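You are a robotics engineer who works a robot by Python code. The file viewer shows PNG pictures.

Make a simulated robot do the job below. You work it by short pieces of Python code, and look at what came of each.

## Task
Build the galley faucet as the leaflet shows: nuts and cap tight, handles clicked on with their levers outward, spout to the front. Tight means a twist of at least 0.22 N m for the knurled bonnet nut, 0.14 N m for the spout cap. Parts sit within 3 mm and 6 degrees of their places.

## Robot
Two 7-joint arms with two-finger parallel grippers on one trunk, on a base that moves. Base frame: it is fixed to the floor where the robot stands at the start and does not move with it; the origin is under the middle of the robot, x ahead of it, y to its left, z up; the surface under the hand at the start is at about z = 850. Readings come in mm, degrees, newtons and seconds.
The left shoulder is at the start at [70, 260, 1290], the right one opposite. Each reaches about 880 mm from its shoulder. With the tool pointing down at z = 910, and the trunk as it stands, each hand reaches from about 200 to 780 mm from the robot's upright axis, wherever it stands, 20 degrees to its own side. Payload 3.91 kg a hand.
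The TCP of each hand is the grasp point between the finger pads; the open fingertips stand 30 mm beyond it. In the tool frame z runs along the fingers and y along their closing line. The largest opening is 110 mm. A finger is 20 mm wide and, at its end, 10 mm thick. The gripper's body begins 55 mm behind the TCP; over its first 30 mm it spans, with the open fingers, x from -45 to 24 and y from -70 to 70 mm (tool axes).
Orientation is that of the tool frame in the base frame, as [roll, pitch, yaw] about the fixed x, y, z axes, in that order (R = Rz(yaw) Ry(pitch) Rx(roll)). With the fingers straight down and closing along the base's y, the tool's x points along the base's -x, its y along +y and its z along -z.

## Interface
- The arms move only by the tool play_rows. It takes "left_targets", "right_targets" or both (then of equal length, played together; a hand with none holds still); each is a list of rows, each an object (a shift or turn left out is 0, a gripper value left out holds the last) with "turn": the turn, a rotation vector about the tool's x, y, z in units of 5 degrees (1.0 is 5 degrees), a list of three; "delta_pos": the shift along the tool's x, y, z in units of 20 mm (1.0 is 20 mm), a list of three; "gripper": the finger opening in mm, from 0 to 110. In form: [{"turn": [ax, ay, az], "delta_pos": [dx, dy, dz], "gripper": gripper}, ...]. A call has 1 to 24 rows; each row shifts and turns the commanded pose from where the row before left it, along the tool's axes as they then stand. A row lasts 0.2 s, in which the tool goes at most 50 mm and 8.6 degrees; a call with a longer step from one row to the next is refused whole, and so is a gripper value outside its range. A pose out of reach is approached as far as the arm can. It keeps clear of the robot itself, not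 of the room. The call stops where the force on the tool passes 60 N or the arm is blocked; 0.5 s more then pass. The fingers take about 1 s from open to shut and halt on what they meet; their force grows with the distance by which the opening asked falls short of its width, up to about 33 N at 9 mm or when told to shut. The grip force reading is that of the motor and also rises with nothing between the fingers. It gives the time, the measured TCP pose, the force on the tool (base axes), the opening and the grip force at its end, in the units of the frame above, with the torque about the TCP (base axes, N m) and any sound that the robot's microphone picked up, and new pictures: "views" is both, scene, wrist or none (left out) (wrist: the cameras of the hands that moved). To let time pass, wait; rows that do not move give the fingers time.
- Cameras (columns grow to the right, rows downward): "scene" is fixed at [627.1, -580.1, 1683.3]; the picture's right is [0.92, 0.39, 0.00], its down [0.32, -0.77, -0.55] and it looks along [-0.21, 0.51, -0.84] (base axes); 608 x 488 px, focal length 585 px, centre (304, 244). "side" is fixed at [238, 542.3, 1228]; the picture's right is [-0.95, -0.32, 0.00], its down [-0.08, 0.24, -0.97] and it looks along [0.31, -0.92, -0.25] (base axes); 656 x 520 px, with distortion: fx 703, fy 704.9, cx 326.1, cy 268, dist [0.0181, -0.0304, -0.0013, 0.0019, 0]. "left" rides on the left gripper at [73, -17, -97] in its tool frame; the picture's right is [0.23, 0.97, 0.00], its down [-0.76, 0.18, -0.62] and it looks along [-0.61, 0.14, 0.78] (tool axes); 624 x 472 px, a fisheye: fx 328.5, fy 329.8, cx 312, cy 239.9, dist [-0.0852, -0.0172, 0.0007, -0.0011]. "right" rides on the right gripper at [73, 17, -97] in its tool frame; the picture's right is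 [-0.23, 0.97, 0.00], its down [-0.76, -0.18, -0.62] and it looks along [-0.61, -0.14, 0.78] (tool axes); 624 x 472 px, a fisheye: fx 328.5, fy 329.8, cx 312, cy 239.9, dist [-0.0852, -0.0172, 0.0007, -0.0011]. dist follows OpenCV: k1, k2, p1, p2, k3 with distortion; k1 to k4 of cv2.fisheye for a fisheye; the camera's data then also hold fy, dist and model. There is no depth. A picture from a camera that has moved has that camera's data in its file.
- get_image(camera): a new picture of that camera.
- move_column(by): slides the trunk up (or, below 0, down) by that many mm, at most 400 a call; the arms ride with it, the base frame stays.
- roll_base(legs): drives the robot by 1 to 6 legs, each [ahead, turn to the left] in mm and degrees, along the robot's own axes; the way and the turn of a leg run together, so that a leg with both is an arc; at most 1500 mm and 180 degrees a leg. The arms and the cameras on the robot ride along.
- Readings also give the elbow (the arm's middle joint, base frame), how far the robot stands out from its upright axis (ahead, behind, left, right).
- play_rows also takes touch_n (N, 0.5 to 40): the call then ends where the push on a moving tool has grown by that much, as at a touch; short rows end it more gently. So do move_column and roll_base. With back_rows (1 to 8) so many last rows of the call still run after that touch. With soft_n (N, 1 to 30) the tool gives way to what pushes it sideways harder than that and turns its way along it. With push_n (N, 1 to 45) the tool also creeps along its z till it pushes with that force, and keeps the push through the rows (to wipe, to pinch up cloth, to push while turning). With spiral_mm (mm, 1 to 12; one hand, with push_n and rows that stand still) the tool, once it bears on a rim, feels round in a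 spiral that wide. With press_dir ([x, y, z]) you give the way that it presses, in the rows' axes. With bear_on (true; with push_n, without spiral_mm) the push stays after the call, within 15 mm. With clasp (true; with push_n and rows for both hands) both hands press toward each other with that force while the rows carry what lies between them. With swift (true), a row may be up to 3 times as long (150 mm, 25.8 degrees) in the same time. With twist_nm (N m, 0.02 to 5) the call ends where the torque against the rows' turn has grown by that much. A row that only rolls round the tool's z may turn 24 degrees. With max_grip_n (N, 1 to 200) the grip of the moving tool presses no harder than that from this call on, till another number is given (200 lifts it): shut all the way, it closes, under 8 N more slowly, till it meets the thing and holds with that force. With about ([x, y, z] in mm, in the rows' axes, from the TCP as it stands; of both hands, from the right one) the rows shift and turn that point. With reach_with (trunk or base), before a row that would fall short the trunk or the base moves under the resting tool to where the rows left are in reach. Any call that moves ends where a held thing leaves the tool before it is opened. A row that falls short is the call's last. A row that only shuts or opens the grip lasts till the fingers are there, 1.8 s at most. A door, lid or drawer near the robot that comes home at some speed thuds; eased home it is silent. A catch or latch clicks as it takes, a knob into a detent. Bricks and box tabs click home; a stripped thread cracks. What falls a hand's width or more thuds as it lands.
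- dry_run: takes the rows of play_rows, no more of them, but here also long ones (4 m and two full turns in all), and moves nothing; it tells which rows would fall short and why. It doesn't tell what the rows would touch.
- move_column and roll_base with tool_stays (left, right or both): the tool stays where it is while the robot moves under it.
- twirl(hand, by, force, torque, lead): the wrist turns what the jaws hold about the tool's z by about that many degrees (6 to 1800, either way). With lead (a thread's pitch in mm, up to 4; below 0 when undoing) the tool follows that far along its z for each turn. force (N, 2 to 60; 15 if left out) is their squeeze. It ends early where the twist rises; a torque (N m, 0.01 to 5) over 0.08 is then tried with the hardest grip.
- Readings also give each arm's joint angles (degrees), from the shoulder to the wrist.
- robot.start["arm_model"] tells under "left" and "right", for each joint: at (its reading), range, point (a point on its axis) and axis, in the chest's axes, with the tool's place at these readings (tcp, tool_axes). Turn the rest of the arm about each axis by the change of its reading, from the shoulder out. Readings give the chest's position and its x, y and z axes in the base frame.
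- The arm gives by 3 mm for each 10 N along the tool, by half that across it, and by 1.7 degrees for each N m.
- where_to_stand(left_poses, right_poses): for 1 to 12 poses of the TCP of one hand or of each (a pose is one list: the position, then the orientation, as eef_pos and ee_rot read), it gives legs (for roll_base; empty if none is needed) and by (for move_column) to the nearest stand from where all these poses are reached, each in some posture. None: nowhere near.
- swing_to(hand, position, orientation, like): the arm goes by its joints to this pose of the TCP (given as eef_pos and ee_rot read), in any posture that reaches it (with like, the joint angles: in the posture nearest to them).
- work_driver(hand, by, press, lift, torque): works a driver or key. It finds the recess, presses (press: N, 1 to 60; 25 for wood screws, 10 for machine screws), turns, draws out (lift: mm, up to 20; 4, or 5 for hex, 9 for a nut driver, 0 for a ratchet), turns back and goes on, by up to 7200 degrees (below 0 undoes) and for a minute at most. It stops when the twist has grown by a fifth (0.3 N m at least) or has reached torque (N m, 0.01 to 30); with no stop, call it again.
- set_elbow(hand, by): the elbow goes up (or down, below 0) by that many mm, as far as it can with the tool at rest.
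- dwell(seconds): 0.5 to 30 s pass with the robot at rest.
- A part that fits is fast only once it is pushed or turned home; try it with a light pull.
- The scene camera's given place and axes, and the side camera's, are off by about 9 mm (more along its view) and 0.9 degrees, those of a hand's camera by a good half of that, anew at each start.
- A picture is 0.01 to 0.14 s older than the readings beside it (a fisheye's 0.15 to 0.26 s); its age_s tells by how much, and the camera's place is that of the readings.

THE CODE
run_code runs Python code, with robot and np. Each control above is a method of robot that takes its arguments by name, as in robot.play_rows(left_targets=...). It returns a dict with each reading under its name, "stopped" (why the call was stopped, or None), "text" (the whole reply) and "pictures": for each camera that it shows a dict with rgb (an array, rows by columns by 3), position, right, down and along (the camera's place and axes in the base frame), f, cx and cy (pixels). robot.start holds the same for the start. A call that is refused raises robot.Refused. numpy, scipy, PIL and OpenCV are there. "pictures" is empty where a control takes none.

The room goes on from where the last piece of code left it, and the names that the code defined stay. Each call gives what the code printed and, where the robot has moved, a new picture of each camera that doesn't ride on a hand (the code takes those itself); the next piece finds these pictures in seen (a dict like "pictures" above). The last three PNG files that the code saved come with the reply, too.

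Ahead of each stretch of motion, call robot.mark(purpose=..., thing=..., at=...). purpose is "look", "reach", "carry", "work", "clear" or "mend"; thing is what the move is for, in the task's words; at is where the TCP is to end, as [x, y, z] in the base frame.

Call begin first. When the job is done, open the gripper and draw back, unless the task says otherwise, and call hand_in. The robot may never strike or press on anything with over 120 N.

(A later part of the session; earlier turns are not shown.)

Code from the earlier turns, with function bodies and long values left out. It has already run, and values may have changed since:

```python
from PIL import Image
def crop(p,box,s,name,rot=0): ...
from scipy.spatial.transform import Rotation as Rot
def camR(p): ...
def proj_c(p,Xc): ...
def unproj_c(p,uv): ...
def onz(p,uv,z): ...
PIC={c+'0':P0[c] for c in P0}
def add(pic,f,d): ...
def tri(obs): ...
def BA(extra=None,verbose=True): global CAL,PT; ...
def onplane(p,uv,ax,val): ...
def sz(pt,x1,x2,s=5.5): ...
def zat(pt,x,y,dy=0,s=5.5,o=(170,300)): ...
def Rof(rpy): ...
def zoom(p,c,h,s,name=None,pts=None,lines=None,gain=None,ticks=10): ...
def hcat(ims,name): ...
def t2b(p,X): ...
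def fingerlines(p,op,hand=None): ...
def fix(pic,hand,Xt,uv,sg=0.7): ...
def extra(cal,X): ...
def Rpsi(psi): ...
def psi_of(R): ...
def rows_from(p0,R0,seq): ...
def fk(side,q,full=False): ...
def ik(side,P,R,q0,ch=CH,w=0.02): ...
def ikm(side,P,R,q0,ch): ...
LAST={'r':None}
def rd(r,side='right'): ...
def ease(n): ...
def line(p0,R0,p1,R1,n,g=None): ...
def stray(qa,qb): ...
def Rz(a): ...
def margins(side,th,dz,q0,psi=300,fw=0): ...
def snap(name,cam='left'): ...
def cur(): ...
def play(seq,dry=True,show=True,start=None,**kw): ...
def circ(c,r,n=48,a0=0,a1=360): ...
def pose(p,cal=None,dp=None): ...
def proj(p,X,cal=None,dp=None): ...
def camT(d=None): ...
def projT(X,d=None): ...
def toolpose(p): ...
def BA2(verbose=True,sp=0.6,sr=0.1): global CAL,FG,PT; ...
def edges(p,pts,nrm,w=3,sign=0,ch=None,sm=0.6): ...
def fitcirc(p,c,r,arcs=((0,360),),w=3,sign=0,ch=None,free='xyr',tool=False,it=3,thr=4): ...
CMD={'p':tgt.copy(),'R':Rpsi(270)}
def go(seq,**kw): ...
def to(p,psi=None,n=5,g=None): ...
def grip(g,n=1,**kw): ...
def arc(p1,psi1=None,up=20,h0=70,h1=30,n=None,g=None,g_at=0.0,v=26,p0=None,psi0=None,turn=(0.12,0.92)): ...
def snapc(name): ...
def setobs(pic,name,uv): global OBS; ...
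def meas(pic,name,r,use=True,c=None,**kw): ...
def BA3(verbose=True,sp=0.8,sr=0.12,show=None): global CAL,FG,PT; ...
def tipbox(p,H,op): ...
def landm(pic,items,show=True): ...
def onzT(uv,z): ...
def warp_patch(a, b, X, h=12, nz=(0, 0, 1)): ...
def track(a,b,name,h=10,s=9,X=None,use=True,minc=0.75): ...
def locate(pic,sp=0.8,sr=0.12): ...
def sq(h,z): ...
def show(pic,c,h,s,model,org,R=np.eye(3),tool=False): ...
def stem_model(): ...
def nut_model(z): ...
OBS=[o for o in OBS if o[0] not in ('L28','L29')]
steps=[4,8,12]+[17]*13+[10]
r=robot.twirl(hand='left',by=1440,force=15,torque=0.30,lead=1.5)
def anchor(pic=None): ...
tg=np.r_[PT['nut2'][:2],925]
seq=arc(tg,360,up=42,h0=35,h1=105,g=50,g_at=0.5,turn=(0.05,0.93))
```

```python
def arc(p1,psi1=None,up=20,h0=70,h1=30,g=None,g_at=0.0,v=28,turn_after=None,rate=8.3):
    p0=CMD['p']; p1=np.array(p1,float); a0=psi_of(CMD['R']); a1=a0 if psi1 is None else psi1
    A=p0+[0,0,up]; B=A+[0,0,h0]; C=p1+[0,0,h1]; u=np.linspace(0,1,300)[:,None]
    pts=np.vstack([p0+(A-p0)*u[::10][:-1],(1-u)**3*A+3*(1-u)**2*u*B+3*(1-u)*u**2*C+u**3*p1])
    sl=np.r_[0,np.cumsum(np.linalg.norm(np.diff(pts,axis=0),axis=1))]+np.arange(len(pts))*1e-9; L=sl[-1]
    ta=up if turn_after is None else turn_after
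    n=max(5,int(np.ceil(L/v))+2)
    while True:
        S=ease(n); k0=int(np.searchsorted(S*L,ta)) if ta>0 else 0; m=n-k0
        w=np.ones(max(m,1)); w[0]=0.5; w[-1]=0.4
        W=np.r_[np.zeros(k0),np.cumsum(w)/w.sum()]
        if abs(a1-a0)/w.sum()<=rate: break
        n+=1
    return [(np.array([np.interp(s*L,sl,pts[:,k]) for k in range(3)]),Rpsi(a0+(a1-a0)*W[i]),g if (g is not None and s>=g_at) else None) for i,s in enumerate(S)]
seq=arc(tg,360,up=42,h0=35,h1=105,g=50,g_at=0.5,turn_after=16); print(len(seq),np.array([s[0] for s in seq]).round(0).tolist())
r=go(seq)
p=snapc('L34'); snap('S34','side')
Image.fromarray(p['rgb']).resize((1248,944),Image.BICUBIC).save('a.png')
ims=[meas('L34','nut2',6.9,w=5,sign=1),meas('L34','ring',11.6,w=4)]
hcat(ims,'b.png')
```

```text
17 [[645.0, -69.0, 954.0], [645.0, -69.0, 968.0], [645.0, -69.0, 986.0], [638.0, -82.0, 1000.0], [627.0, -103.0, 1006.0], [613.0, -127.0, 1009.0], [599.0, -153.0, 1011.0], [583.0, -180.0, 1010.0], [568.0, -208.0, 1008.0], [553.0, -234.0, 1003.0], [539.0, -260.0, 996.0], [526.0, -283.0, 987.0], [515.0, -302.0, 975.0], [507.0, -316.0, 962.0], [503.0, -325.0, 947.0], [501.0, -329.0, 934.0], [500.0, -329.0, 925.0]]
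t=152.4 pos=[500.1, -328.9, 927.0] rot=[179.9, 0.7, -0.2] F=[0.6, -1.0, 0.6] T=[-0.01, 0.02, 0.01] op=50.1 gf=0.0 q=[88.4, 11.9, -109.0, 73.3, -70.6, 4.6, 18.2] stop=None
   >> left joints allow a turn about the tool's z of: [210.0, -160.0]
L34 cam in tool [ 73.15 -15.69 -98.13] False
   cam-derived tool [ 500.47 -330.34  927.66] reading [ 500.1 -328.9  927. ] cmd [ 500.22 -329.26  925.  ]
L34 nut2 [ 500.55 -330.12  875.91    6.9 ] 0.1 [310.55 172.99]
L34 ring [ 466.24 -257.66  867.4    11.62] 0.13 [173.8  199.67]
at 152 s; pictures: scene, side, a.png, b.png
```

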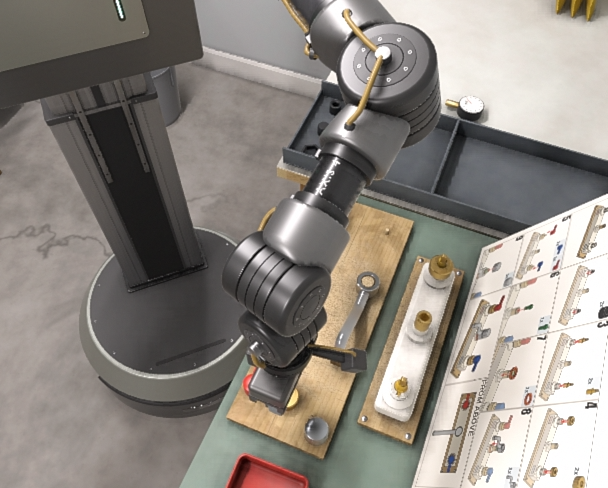

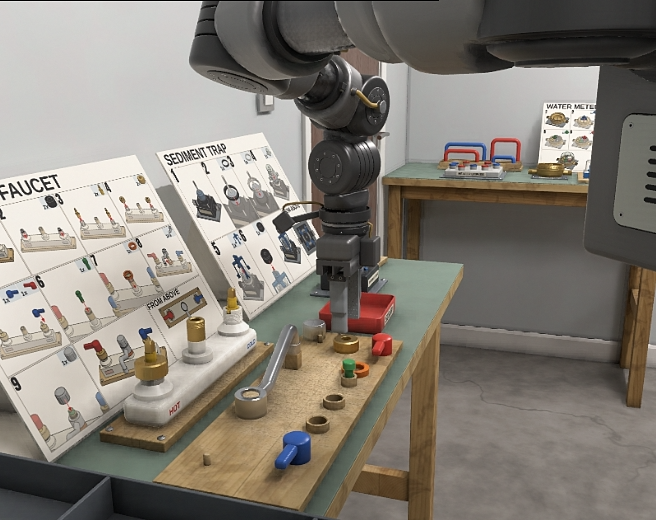

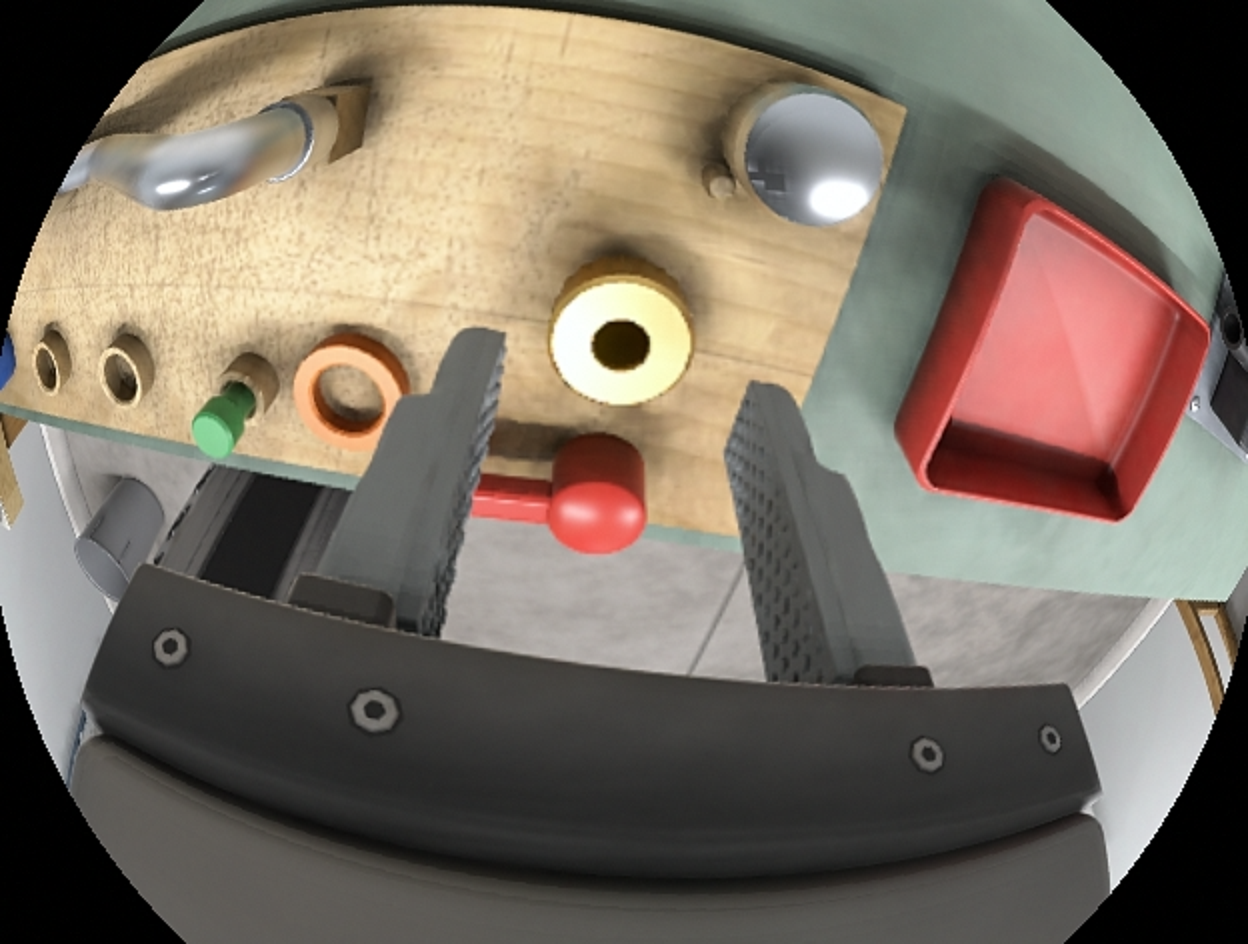

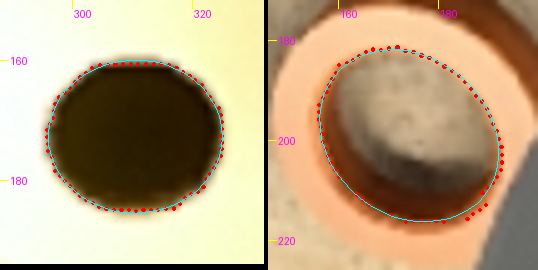

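```python
P=PIC['L34']
ims=[meas('L34','cap',15.5,c=onz(P,(407.5,80),PT['cap'][2]),w=3),meas('L34','green',7.9,c=onz(P,(106,218),PT['green'][2]),w=2,arcs=[(90,250)]),zoom('L34',(298,255),28,5),zoom('L34',(453,54),12,12)]
hcat(ims,'b.png')
setobs('L34','b_cb',(453.6,54.0))
BA3(verbose=False)
print([(o[1],(proj('L34',PT[o[1]])[0]-o[2]).round(1)) for o in OBS if o[0]=='L34'])
tp,Rt=toolpose('L34'); print(tp,Rot.from_matrix(Rt).as_euler('xyz',degrees=True),(PT['nut2']-tp)@Rt,PT['nut2'])
CMD['p']=tp.copy(); CMD['R']=Rt.copy()
tg=np.r_[PT['nut2'][:2],892.8]
r=go(to(tg,360,n=5,g=44))
p=snapc('L35')
for n in ['nut2','cap','ring','green','b_cb']: track('L34','L35',n,h=(18 if n in('nut2','ring') else 36 if n=='cap' else 10))
tp,Rt=locate('L35'); print('nut in tool',(PT['nut2']-tp)@Rt)
print(fitcirc('L35',(PT['nut2']-tp)@Rt,6.9,tool=True,w=2.5,sign=1)[0])
zoom('L35',(312,200),(75,60),8,'a.png')
```

```text
L34 cap [ 558.01 -359.24  883.07   15.4 ] 0.1 [408.17  79.98]
L34 green [ 464.56 -220.29  890.27    9.07] 0.19 [105.18 215.96]
left [ 1.14 -2.3   9.45  0.36 -0.32  0.61] [0.19 0.43 0.61 0.07 0.06 0.06] FG [ 0.85  9.8  29.99] [0.13 0.16 0.59] cost 161.5
[('nut2', array([ 0.1, -0.1])), ('ring', array([-0.5, -0.3])), ('cap', array([0.1, 0. ])), ('green', array([0.1, 0.5])), ('b_cb', array([-0.,  0.]))]
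[ 500.27 -329.33  927.95] [179.96   0.72  -0.27] [ 0.56 -0.17 52.23] [ 500.17 -329.19  875.72]
t=153.8 pos=[499.8, -329.4, 890.6] rot=[180.0, -0.5, 0.2] F=[-0.6, 0.9, 1.2] T=[0.05, 0.02, 0.0] op=43.6 gf=0.7 q=[84.9, 10.5, -110.5, 70.1, -68.2, 2.1, 17.3] stop=None
   >> left joints allow a turn about the tool's z of: [210.0, -160.0]
L35 cam in tool [ 73.72 -16.55 -98.76] False
   cam-derived tool [ 500.38 -330.08  892.17] reading [ 499.8 -329.4  890.6] cmd [ 500.17 -329.19  892.8 ]
  nut2:[ 2.2 -1.8] 0.97  cap:[-0.4 -2.6] 0.97  ring:[ 0.8 -2.6] 0.97  green:[ 0.4 -2.6] 0.91  b_cb:[1.8 0.2] 0.99
 L35 tool [ 499.48 -329.64  892.6 ] [-179.88   -0.35    0.26] sd [0.22 0.25 0.21] res [0.7 2.4 0.4 0.1 1.1]
nut in tool [ 0.59 -0.42 16.88]
[ 0.25 -0.29 16.88  7.03]
at 154 s; pictures: scene, side, b.png, a.png
```

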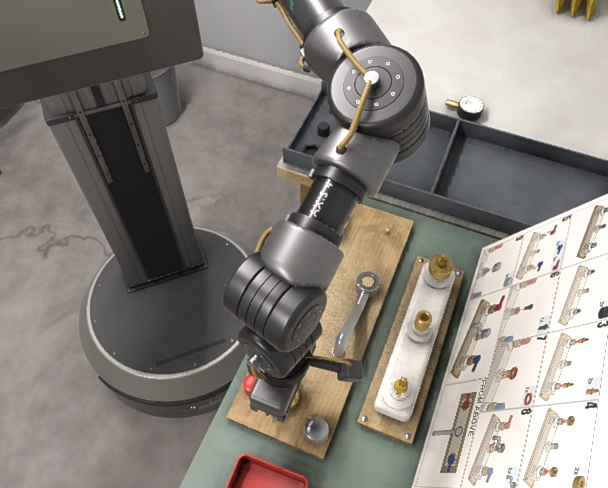

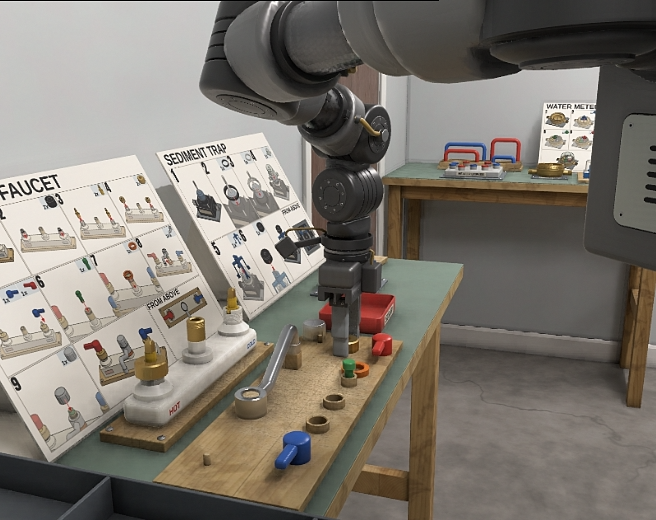

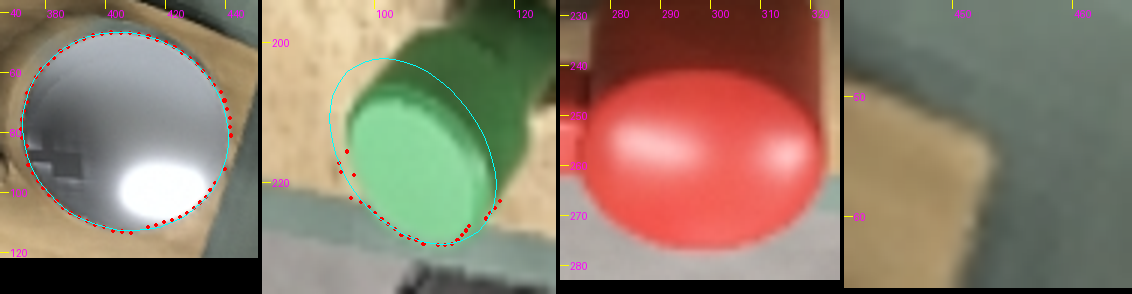

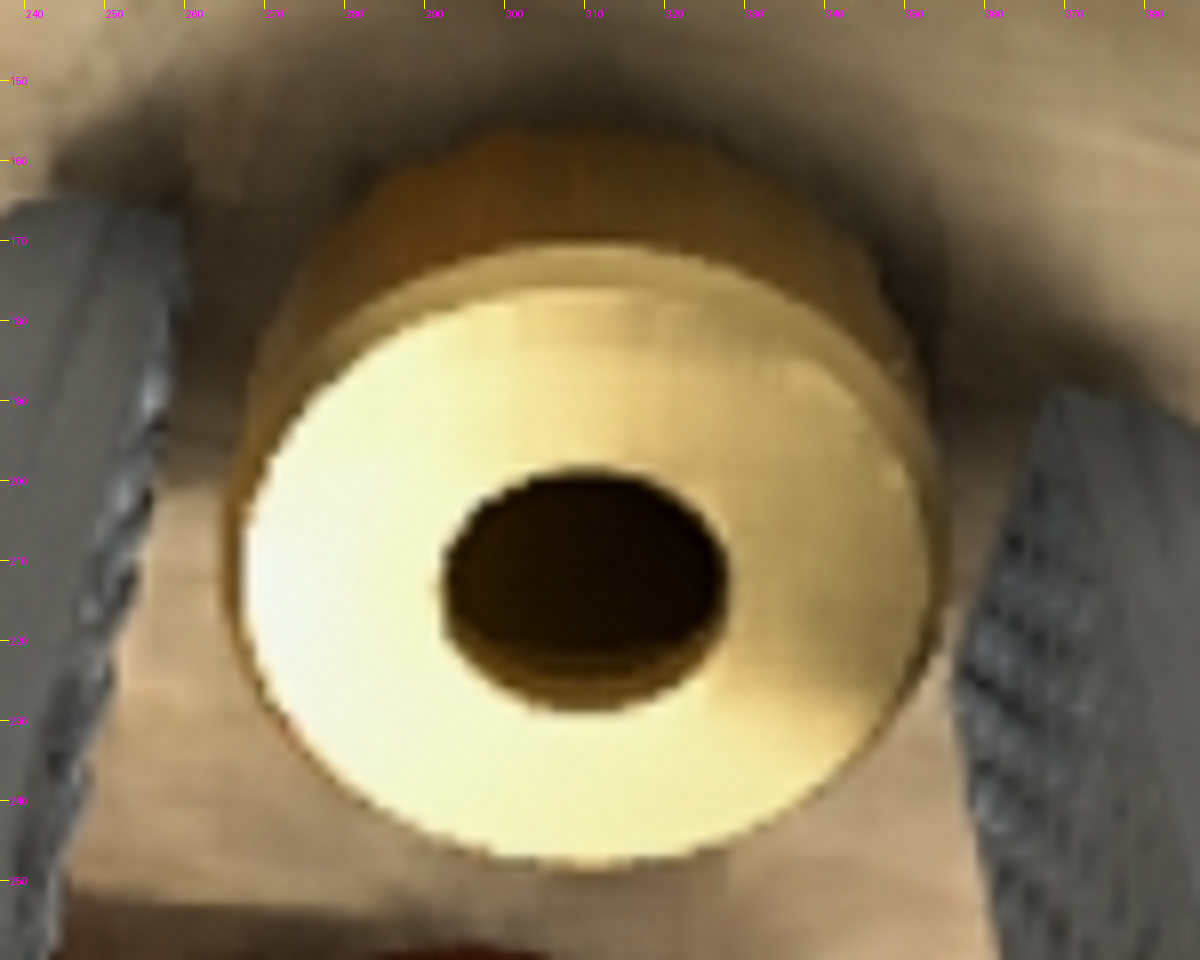

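```python
OBS=[o for o in OBS if o[0]!='L35' and not(o[0]=='L34' and o[1]=='green')]
CMD['p']=np.array([499.6,-329.5,891.7]); CMD['R']=Rpsi(360)
r=go([(CMD['p']+[0.6,0.2,0.4],Rpsi(360),None)],show=False)
r=grip(0)
p=snapc('L36')
for z in (15,16,17): print('nut in tool',fitcirc('L36',[0,0,z],6.9,tool=True,w=3,sign=1)[0])
assert 33<r['left_opening']<37
CMD['R']=Rot.from_euler('xyz',[180,-0.3,0.15],degrees=True).as_matrix()
tg=np.r_[PT['cold'][:2]+[-0.5,0],996]
robot.mark(purpose='carry',thing='second bonnet nut onto the cold stem',at=[645.7,-273,950])
seq=arc(tg,480,up=25,h0=105,h1=18,turn_after=14); print(np.array([s[0] for s in seq]).round(0).tolist())
r=go(seq)
p=snapc('L37'); snap('S37','side')
Image.fromarray(p['rgb']).resize((1248,944),Image.BICUBIC).save('a.png')
zoom('L37',(312,185),(60,70),8,'b.png')
```

```text
t=154.8 pos=[499.8, -329.5, 890.7] rot=[180.0, -0.3, 0.2] F=[0.0, 0.3, 0.3] T=[0.02, 0.04, -0.04] op=34.9 gf=33.2 q=[84.9, 10.5, -110.5, 70.0, -68.2, 2.1, 17.2] stop=None
   >> left joints allow a turn about the tool's z of: [210.0, -160.0]
L36 cam in tool [ 73.38 -16.55 -98.92] False
   cam-derived tool [ 500.29 -330.13  892.23] reading [ 499.8 -329.5  890.7] cmd [ 500.2 -329.3  892.1]
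nut in tool [-0.04 -0.1  15.    7.01]
nut in tool [-0.7   0.05 16.    7.07]
nut in tool [-1.37  0.2  17.    7.14]
[[500.0, -329.0, 897.0], [500.0, -329.0, 905.0], [500.0, -329.0, 915.0], [501.0, -329.0, 927.0], [503.0, -328.0, 940.0], [508.0, -326.0, 955.0], [516.0, -323.0, 969.0], [528.0, -318.0, 981.0], [542.0, -313.0, 991.0], [558.0, -307.0, 998.0], [573.0, -301.0, 1003.0], [589.0, -295.0, 1006.0], [603.0, -289.0, 1007.0], [616.0, -284.0, 1007.0], [627.0, -280.0, 1005.0], [636.0, -276.0, 1003.0], [643.0, -274.0, 1000.0], [645.0, -273.0, 996.0]]
t=158.8 pos=[645.4, -272.4, 995.7] rot=[-179.8, 0.0, 120.0] F=[-0.1, 0.0, -0.7] T=[0.01, 0.01, 0.01] op=34.9 gf=33.2 q=[96.2, 21.6, -113.7, 61.8, -73.5, 15.2, 117.3] stop=None
   >> left joints allow a turn about the tool's z of: [310.0, -60.0]
L37 cam in tool [ 72.21 -16.62 -98.24] False
   cam-derived tool [ 646.08 -272.7   996.48] reading [ 645.4 -272.4  995.7] cmd [ 645.19 -272.9   996.  ]
at 159 s; pictures: scene, side, a.png, b.png
```

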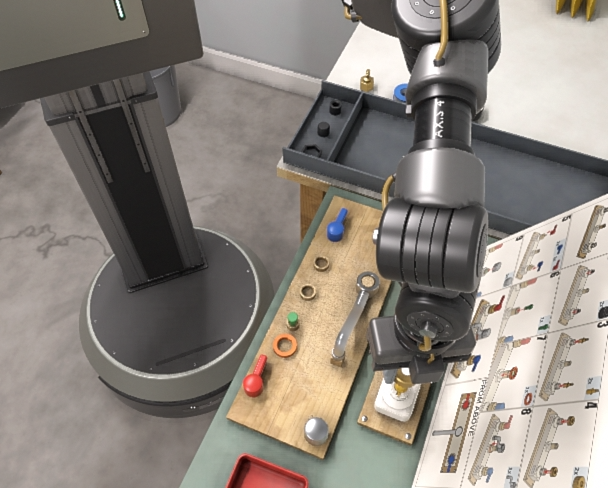

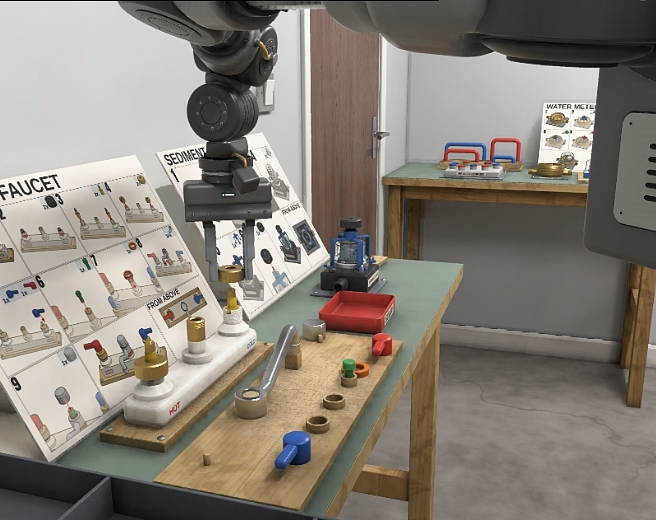

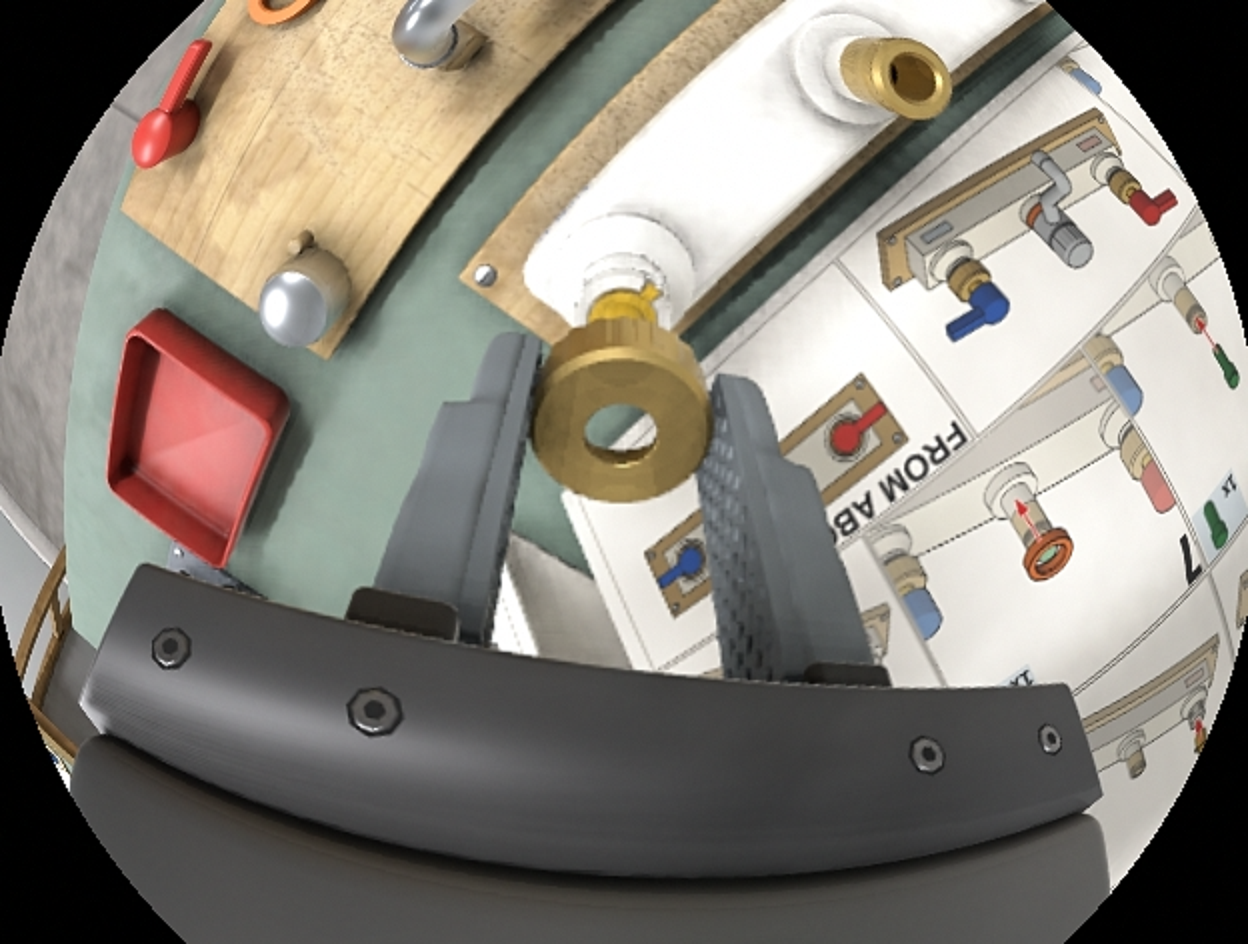

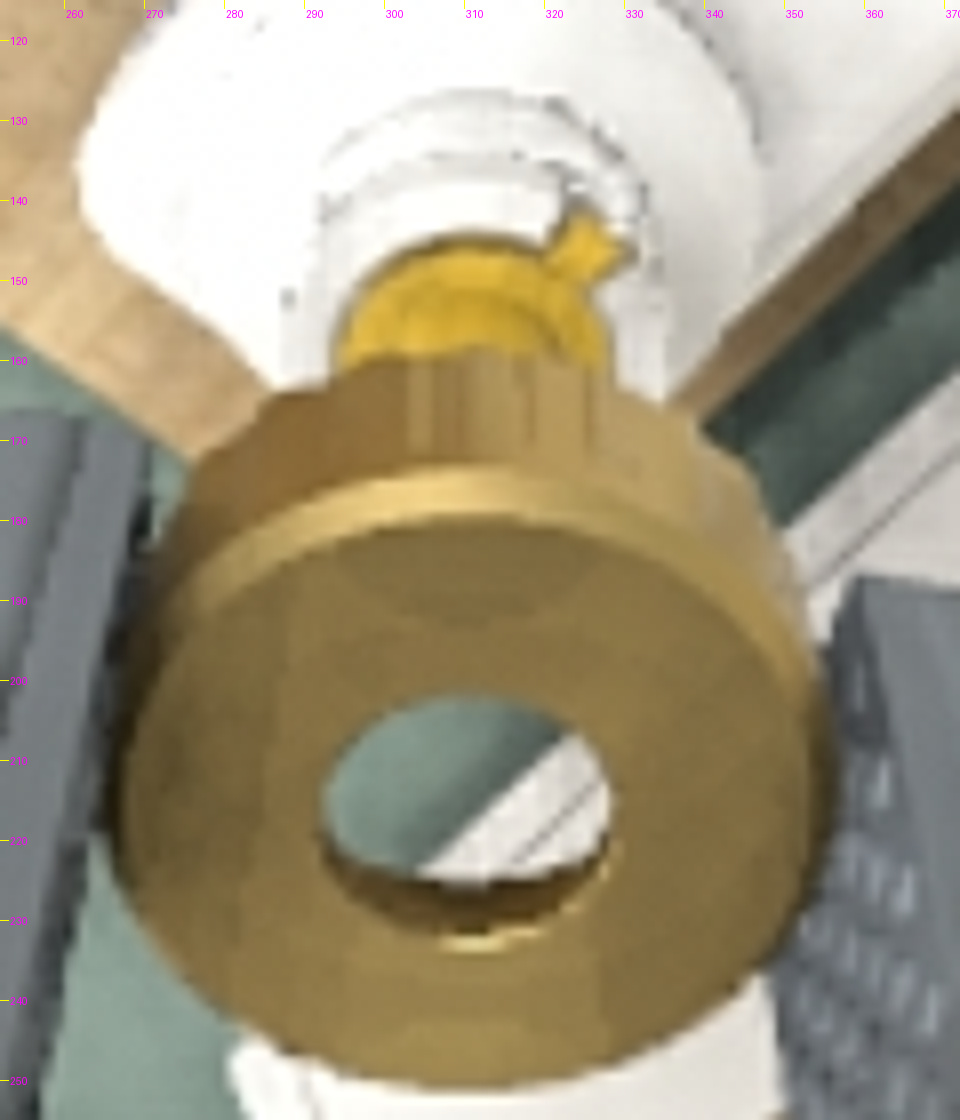

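```python
P=PIC['L37']
ims=[meas('L37','cap',15.5,c=onz(P,(146.5,154),PT['cap'][2]),w=2.5),zoom('L37',(243,138),12,12),zoom('L37',(457,39),26,6),zoom('L37',(76,68),20,7)]
hcat(ims,'b.png')
zoom('L37',(440,38),(48,36),12,'a.png')
```

```text
L37 cap [ 561.1  -362.09  882.85   15.68] 0.27 [145.61 155.18]
at 159 s; pictures: b.png, a.png
```

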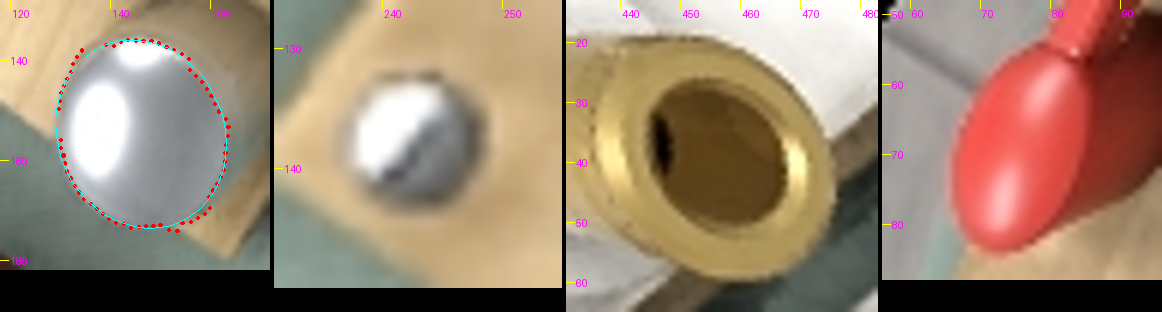

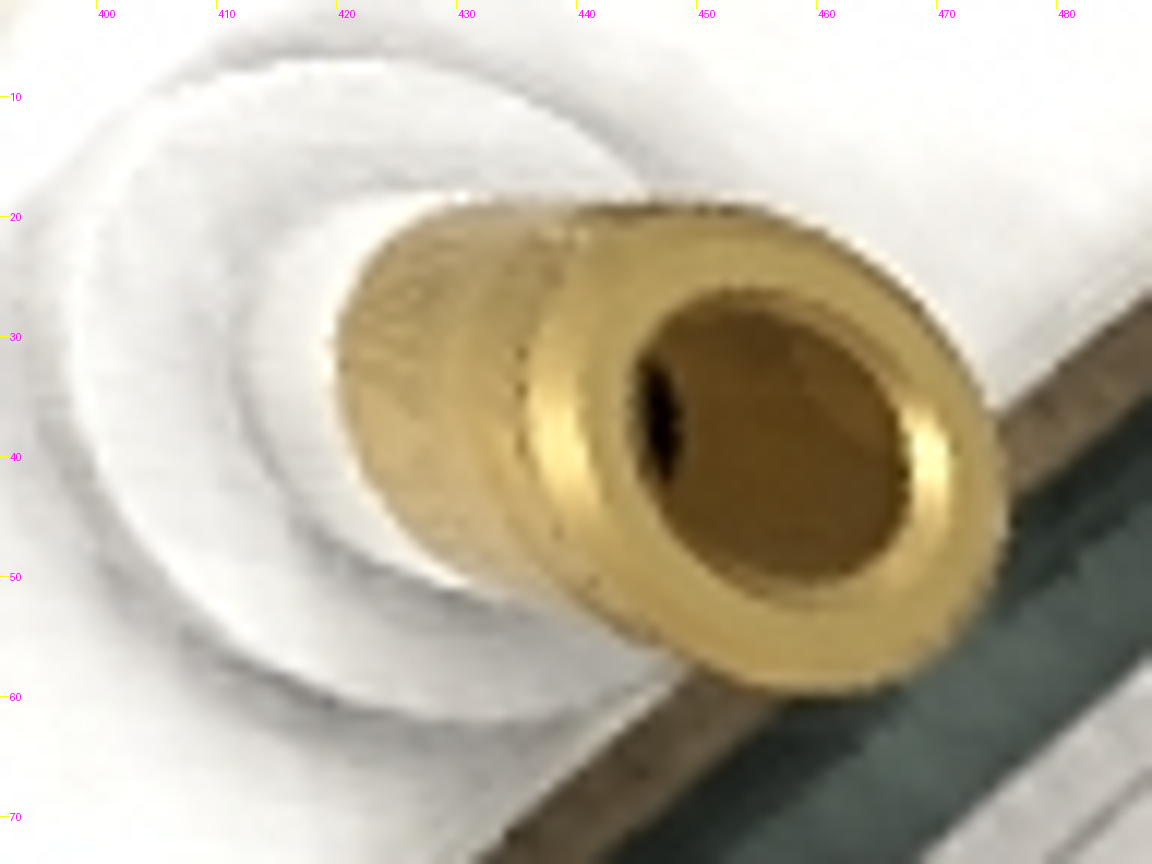

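```python
OBS=[o for o in OBS if o[0]!='L37']
setobs('L37','s_cf',(243,138));setobs('L37','red',(75.7,69.5));setobs('L37','post',(457.4,39.2))
v,E,e=fitcirc('L37',onz(P,(311,160),924.3),9.5,arcs=[(100,200),(35,60)],w=2,sign=1,free='xy'); print(v,e); setobs('L37','cold',proj('L37',v[:3])[0])
tp,Rt=locate('L37'); print('well in tool',(PT['cold']-tp)@Rt)
hcat([zoom('L37',(150,150),32,9,lines=[proj('L37',circ(PT['cap'],15.5)),proj('L37',circ(PT['cap']-[0,0,23],17))],pts=proj('L37',PT['b_cb'])),zoom('L37',(311,150),(25,20),12,pts=E,lines=[proj('L37',circ(PT['cold'],9.5))])],'a.png')
snap('C37','scene')
hcat([zoom('scene0',(316,430),22,10),zoom('C37',(316,430),22,10)],'b.png')
```

```text
[ 647.1  -273.88  924.3     9.5 ] 0.11032689201270784

 L37 tool [ 644.75 -271.83  996.38] [-179.8    -0.07  118.97] sd [0.25 0.31 0.26] res [0.4 1.5 0.2 0. ]
well in tool [-1.47  0.56 72.17]
at 159 s; pictures: a.png, b.png
```

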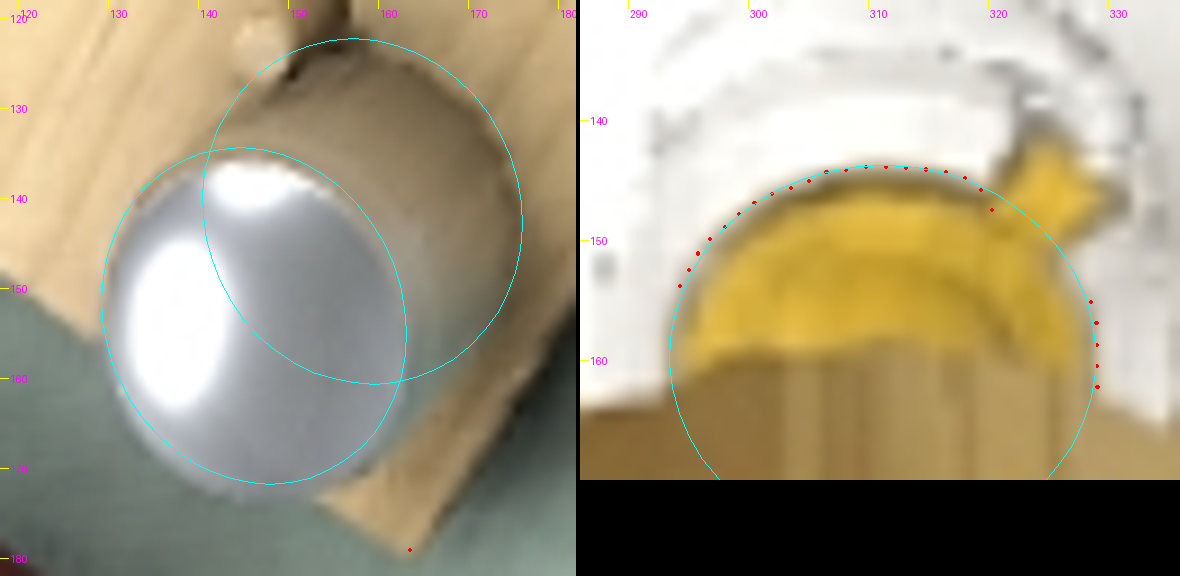

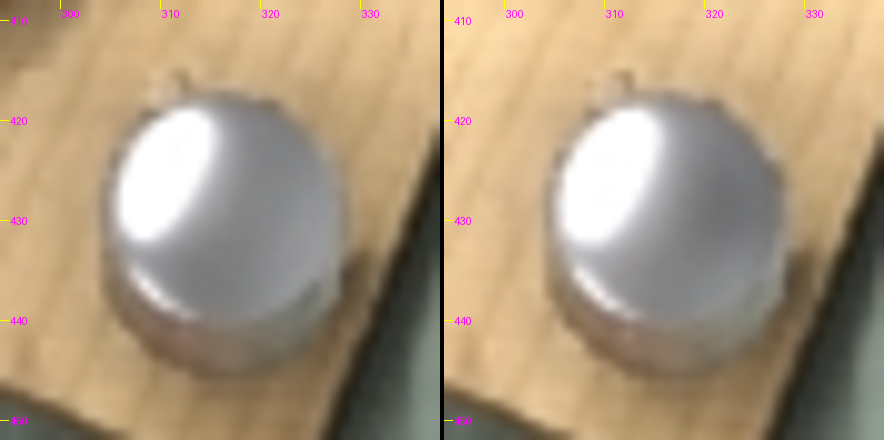

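```python
print(PIC['L37']['age_s'])
p=snapc('L38'); print(p['age_s'])
for n in ['s_cf','red','post','cap','b_cb']: track('L37','L38',n,h=12)
tp,Rt=locate('L38'); print('well in tool',(PT['cold']-tp)@Rt)
print(np.abs(PIC['L38']['rgb'].astype(int)-PIC['L37']['rgb']).mean())
```

```text
0.178
L38 cam in tool [ 72.21 -16.62 -98.24] False
   cam-derived tool [ 646.08 -272.7   996.48] reading [ 645.4 -272.4  995.7] cmd [ 645.19 -272.9   996.  ]
0.178
  s_cf:[0.8 3.2] 1.00  red:[-0.8  5. ] 1.00  post:[-1.4  0.8] 0.99  cap:[1.2 4.4] 1.00  b_cb:[1.6 3.8] 1.00
 L38 tool [ 644.78 -271.77  996.27] [-179.79   -0.08  119.07] sd [0.27 0.33 0.26] res [0.1 0.3 0.3 0.3 0.2]
well in tool [-1.52  0.51 72.05]
4.792882170795306
at 159 s; pictures: none, as the robot has not moved
```

```python
OBS=[o for o in OBS if o[0]!='L38']
r=robot.dwell(seconds=0.5); rd(r,'left')
p=snapc('L38')
for n in ['s_cf','red','post','cap','b_cb']: track('L37','L38',n,h=12)
v,E,e=fitcirc('L38',onz(p,(311,160),924.3),9.5,arcs=[(100,200),(35,60)],w=2.5,sign=1,free='xy'); print(v,e,proj('L38',v[:3]),proj('L37',PT['cold']))
tp,Rt=locate('L38'); print('well in tool',(PT['cold']-tp)@Rt)
hcat([zoom('L37',(150,150),32,9),zoom('L38',(150,150),32,9)],'a.png')
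```

```text
t=159.3 pos=[645.1, -272.4, 995.6] rot=[-179.9, 0.1, 119.8] F=[-1.1, 0.6, 0.4] T=[0.01, -0.01, 0.0] op=34.9 gf=33.2 q=[96.2, 21.6, -113.7, 61.9, -73.4, 15.2, 117.2] stop=None
L38 cam in tool [ 72.02 -16.56 -98.3 ] False
   cam-derived tool [ 645.8  -272.72  996.31] reading [ 645.1 -272.4  995.6] cmd [ 645.19 -272.9   996.  ]
  s_cf:[-0.8  0.4] 0.97  red:[-0.2 -1. ] 0.99  post:[1. 2.] 0.99  cap:[-1.2 -0.2] 1.00  b_cb:[-1.2  0. ] 0.98[ 645.81 -273.82  924.3     9.5 ] 0.10403623208038582 [[309.9  158.88]] [[311.25 160.03]]

 L38 tool [ 645.72 -272.24  995.6 ] [-179.86    0.07  120.07] sd [0.27 0.29 0.25] res [0.1 0.3 0.3 0.3 0.2]
well in tool [-0.47 -0.17 71.39]
at 159 s; pictures: scene, side, a.png
```

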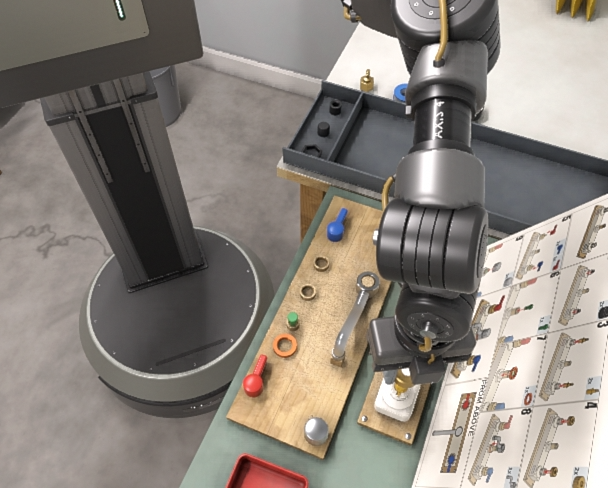

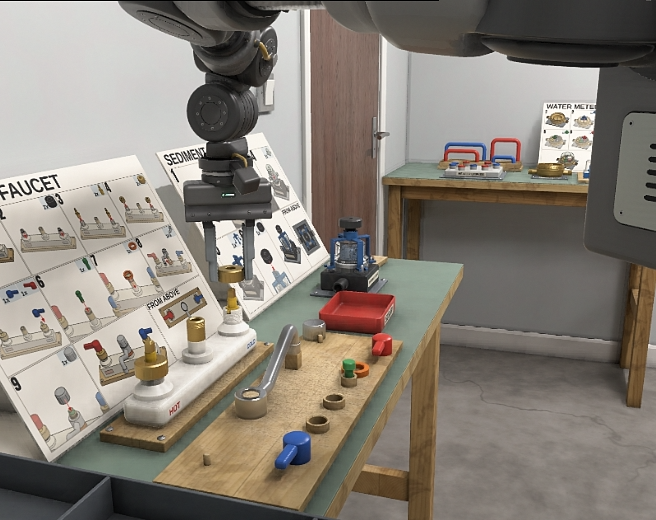

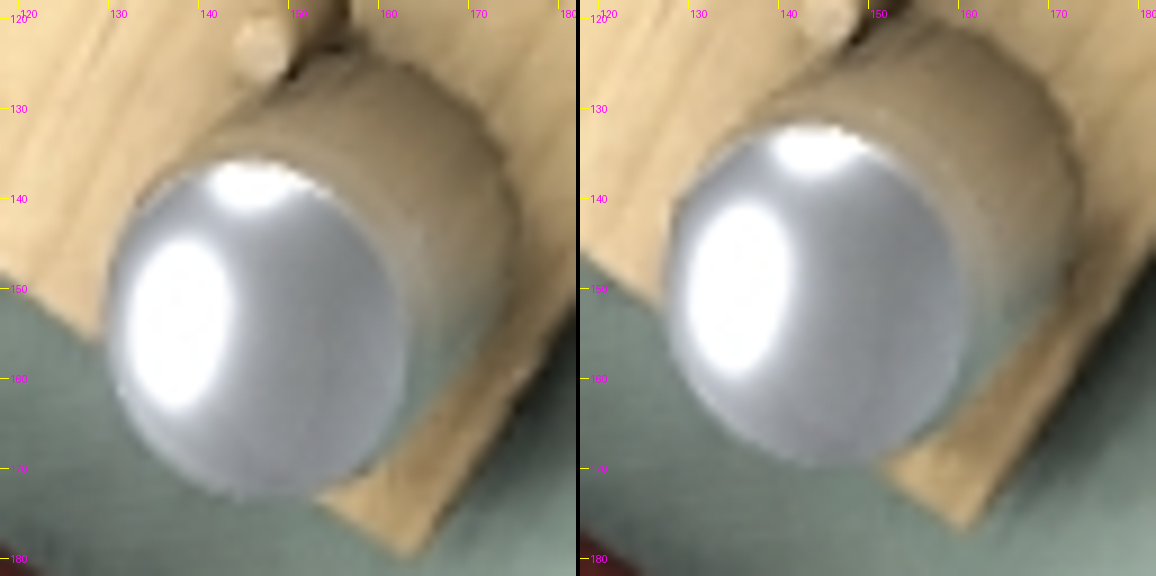

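```python
OBS=[o for o in OBS if o[0] not in('L37',)]
setobs('L38','cold',(309.9,158.88))
tp,Rt=locate('L38'); w=onz(PIC['L38'],(309.9,158.88),PT['cold'][2]); print(w,PT['cold'])
def look(name):
    r=robot.dwell(seconds=0.5); LAST['r']=r; return snapc(name)
CMD['p']=tp.copy(); CMD['R']=Rpsi(480)
xy=(w-Rt@[-0.15,0,23])[:2]; print(xy)
zs=[991,986,981,976.5,973,970,967,964,961.5,959.5,957.5,955.5,954,952.5,951,949.5,948,946.5,945,943.5,942]
r=go([(np.r_[xy,z],Rpsi(480),None) for z in zs],touch_n=3.0)
p=snapc('L39'); snap('S39','side')
hcat([zoom('L39',(312,200),(55,65),7),zoom('S39',(231,305),(25,28),14)],'a.png')
```

```text
L38 tool [ 645.79 -272.12  995.55] [-179.83    0.08  120.08] sd [0.26 0.26 0.24] res [0.  0.3 0.2 0.2 0.1 0.2]
[ 645.64 -273.01  924.21] [ 645.69 -272.9   924.21]
[ 645.61 -272.82]
t=163.5 pos=[644.8, -273.1, 950.6] rot=[-179.9, 0.1, 119.8] F=[0.1, 0.3, -0.9] T=[0.0, 0.01, -0.03] op=34.9 gf=33.3 q=[91.2, 20.6, -114.0, 58.5, -70.0, 13.2, 115.9] stop=stopped in row 19 (left hand): the force on the tool changed by as much as was asked; the commanded pose now lies on the row's line, as far along as the tool got
   >> left joints allow a turn about the tool's z of: [300.0, -60.0]
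   >> stopped in row 19 (left hand): the force on the tool changed by as much as was asked; the commanded pose now lies on the row's line, as far along as the tool got
L39 cam in tool [ 72.26 -16.77 -96.6 ] False
   cam-derived tool [ 645.26 -273.53  949.75] reading [ 644.8 -273.1  950.6] cmd [ 645.61 -272.82  942.  ]
at 164 s; pictures: scene, side, a.png
```

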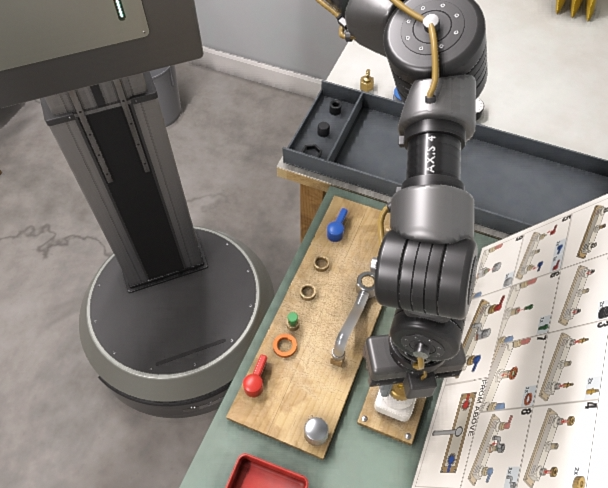

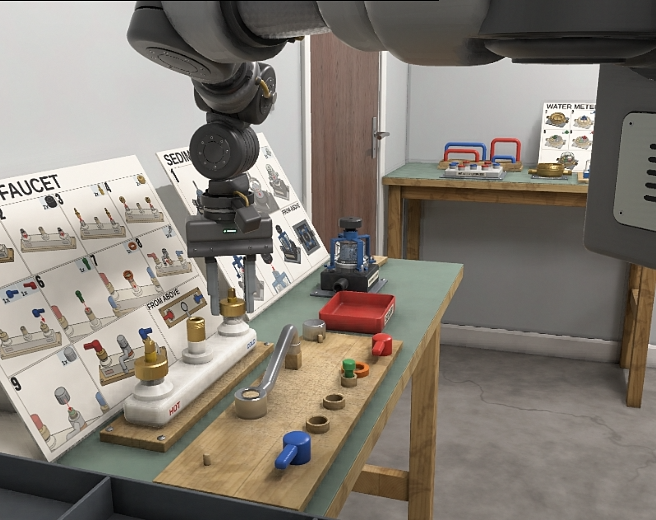

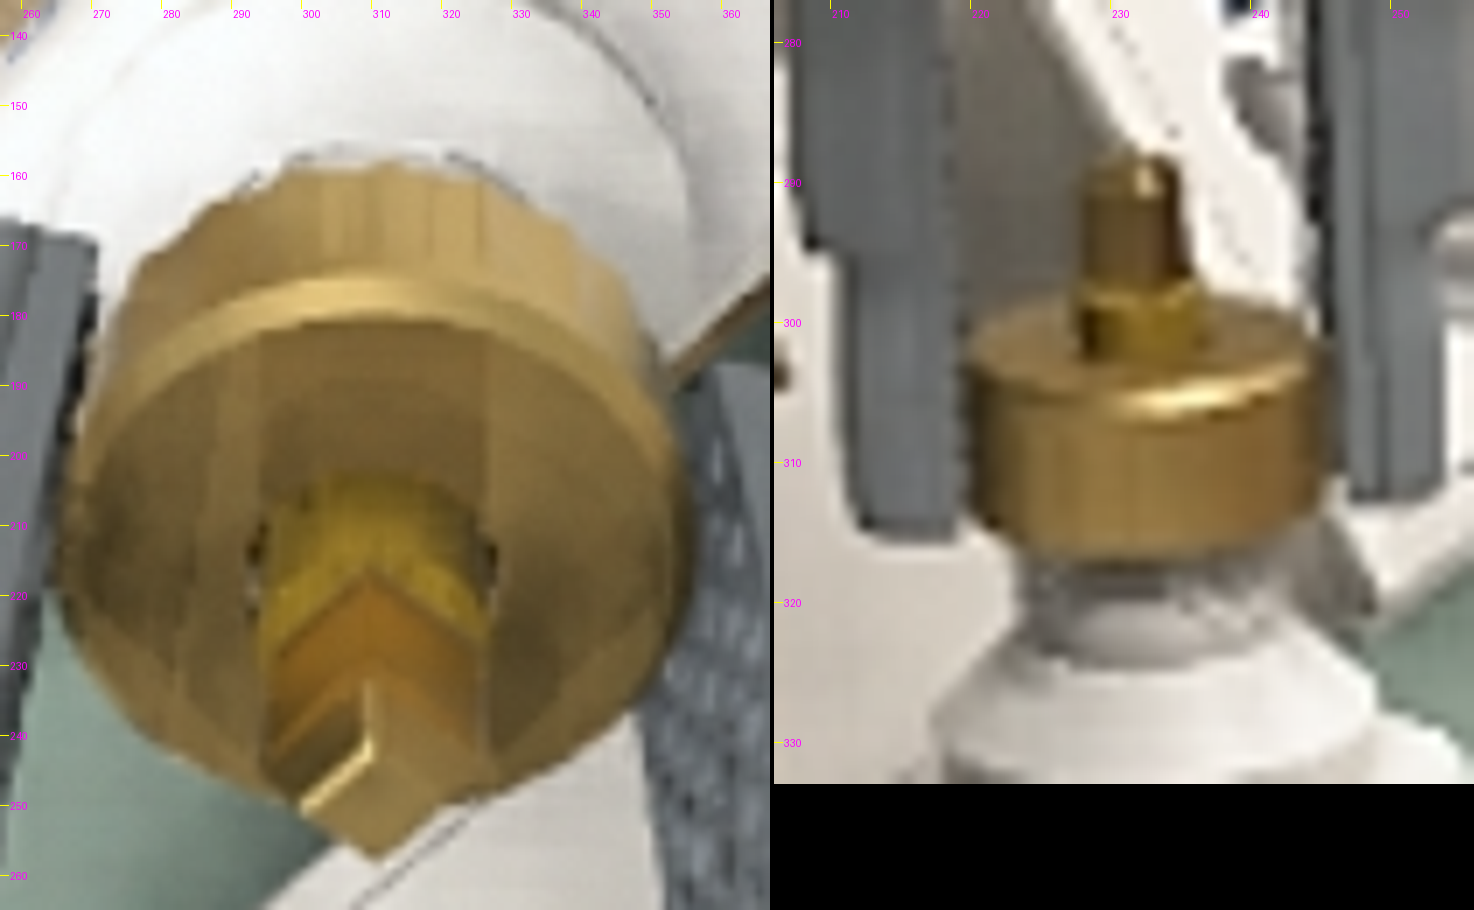

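```python
robot.mark(purpose='work',thing='screw the second bonnet nut tight',at=[645.7,-272.9,945])
steps=[4,8,12]+[18]*14+[10]
r=robot.play_rows(left_targets=[{'turn':[0,0,s/5]} for s in steps],push_n=5,twist_nm=0.2); rd(r,'left')
assert r['stopped'] is None
r=robot.twirl(hand='left',by=1440,force=15,torque=0.30,lead=1.5); rd(r,'left')
p=snapc('L40'); snap('S40','side')
hcat([zoom('L40',(312,200),(55,65),7),zoom('S40',(231,305),(25,28),14)],'a.png')
```

```text
t=167.7 pos=[644.4, -272.6, 948.7] rot=[-179.9, -0.1, -166.2] F=[1.8, 0.7, 4.1] T=[-0.02, -0.01, 0.06] op=34.9 gf=32.8 q=[102.4, 13.9, -147.9, 67.9, -40.2, 29.7, -148.6] stop=None
   >> left joints allow a turn about the tool's z of: [20.0, -350.0]
t=234.2 pos=[646.0, -273.2, 943.4] rot=[179.9, 0.2, -67.8] F=[-0.2, 0.9, 0.8] T=[0.0, 0.01, -0.03] op=54.2 gf=0.0 q=[87.5, 20.7, -105.6, 54.8, -75.3, 7.7, -76.4] stop=the twist at the wrist rose to the torque asked for
   >> fingers rolled: 816.0
   >> strokes: 7
   >> stopped: the twist at the wrist rose to the torque asked for
L40 cam in tool [ 73.63 -16.73 -97.29] False
   cam-derived tool [ 645.92 -274.1   943.25] reading [ 646.  -273.2  943.4] cmd [ 645.61 -272.82  942.  ]
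at 234 s; pictures: scene, side, a.png
```

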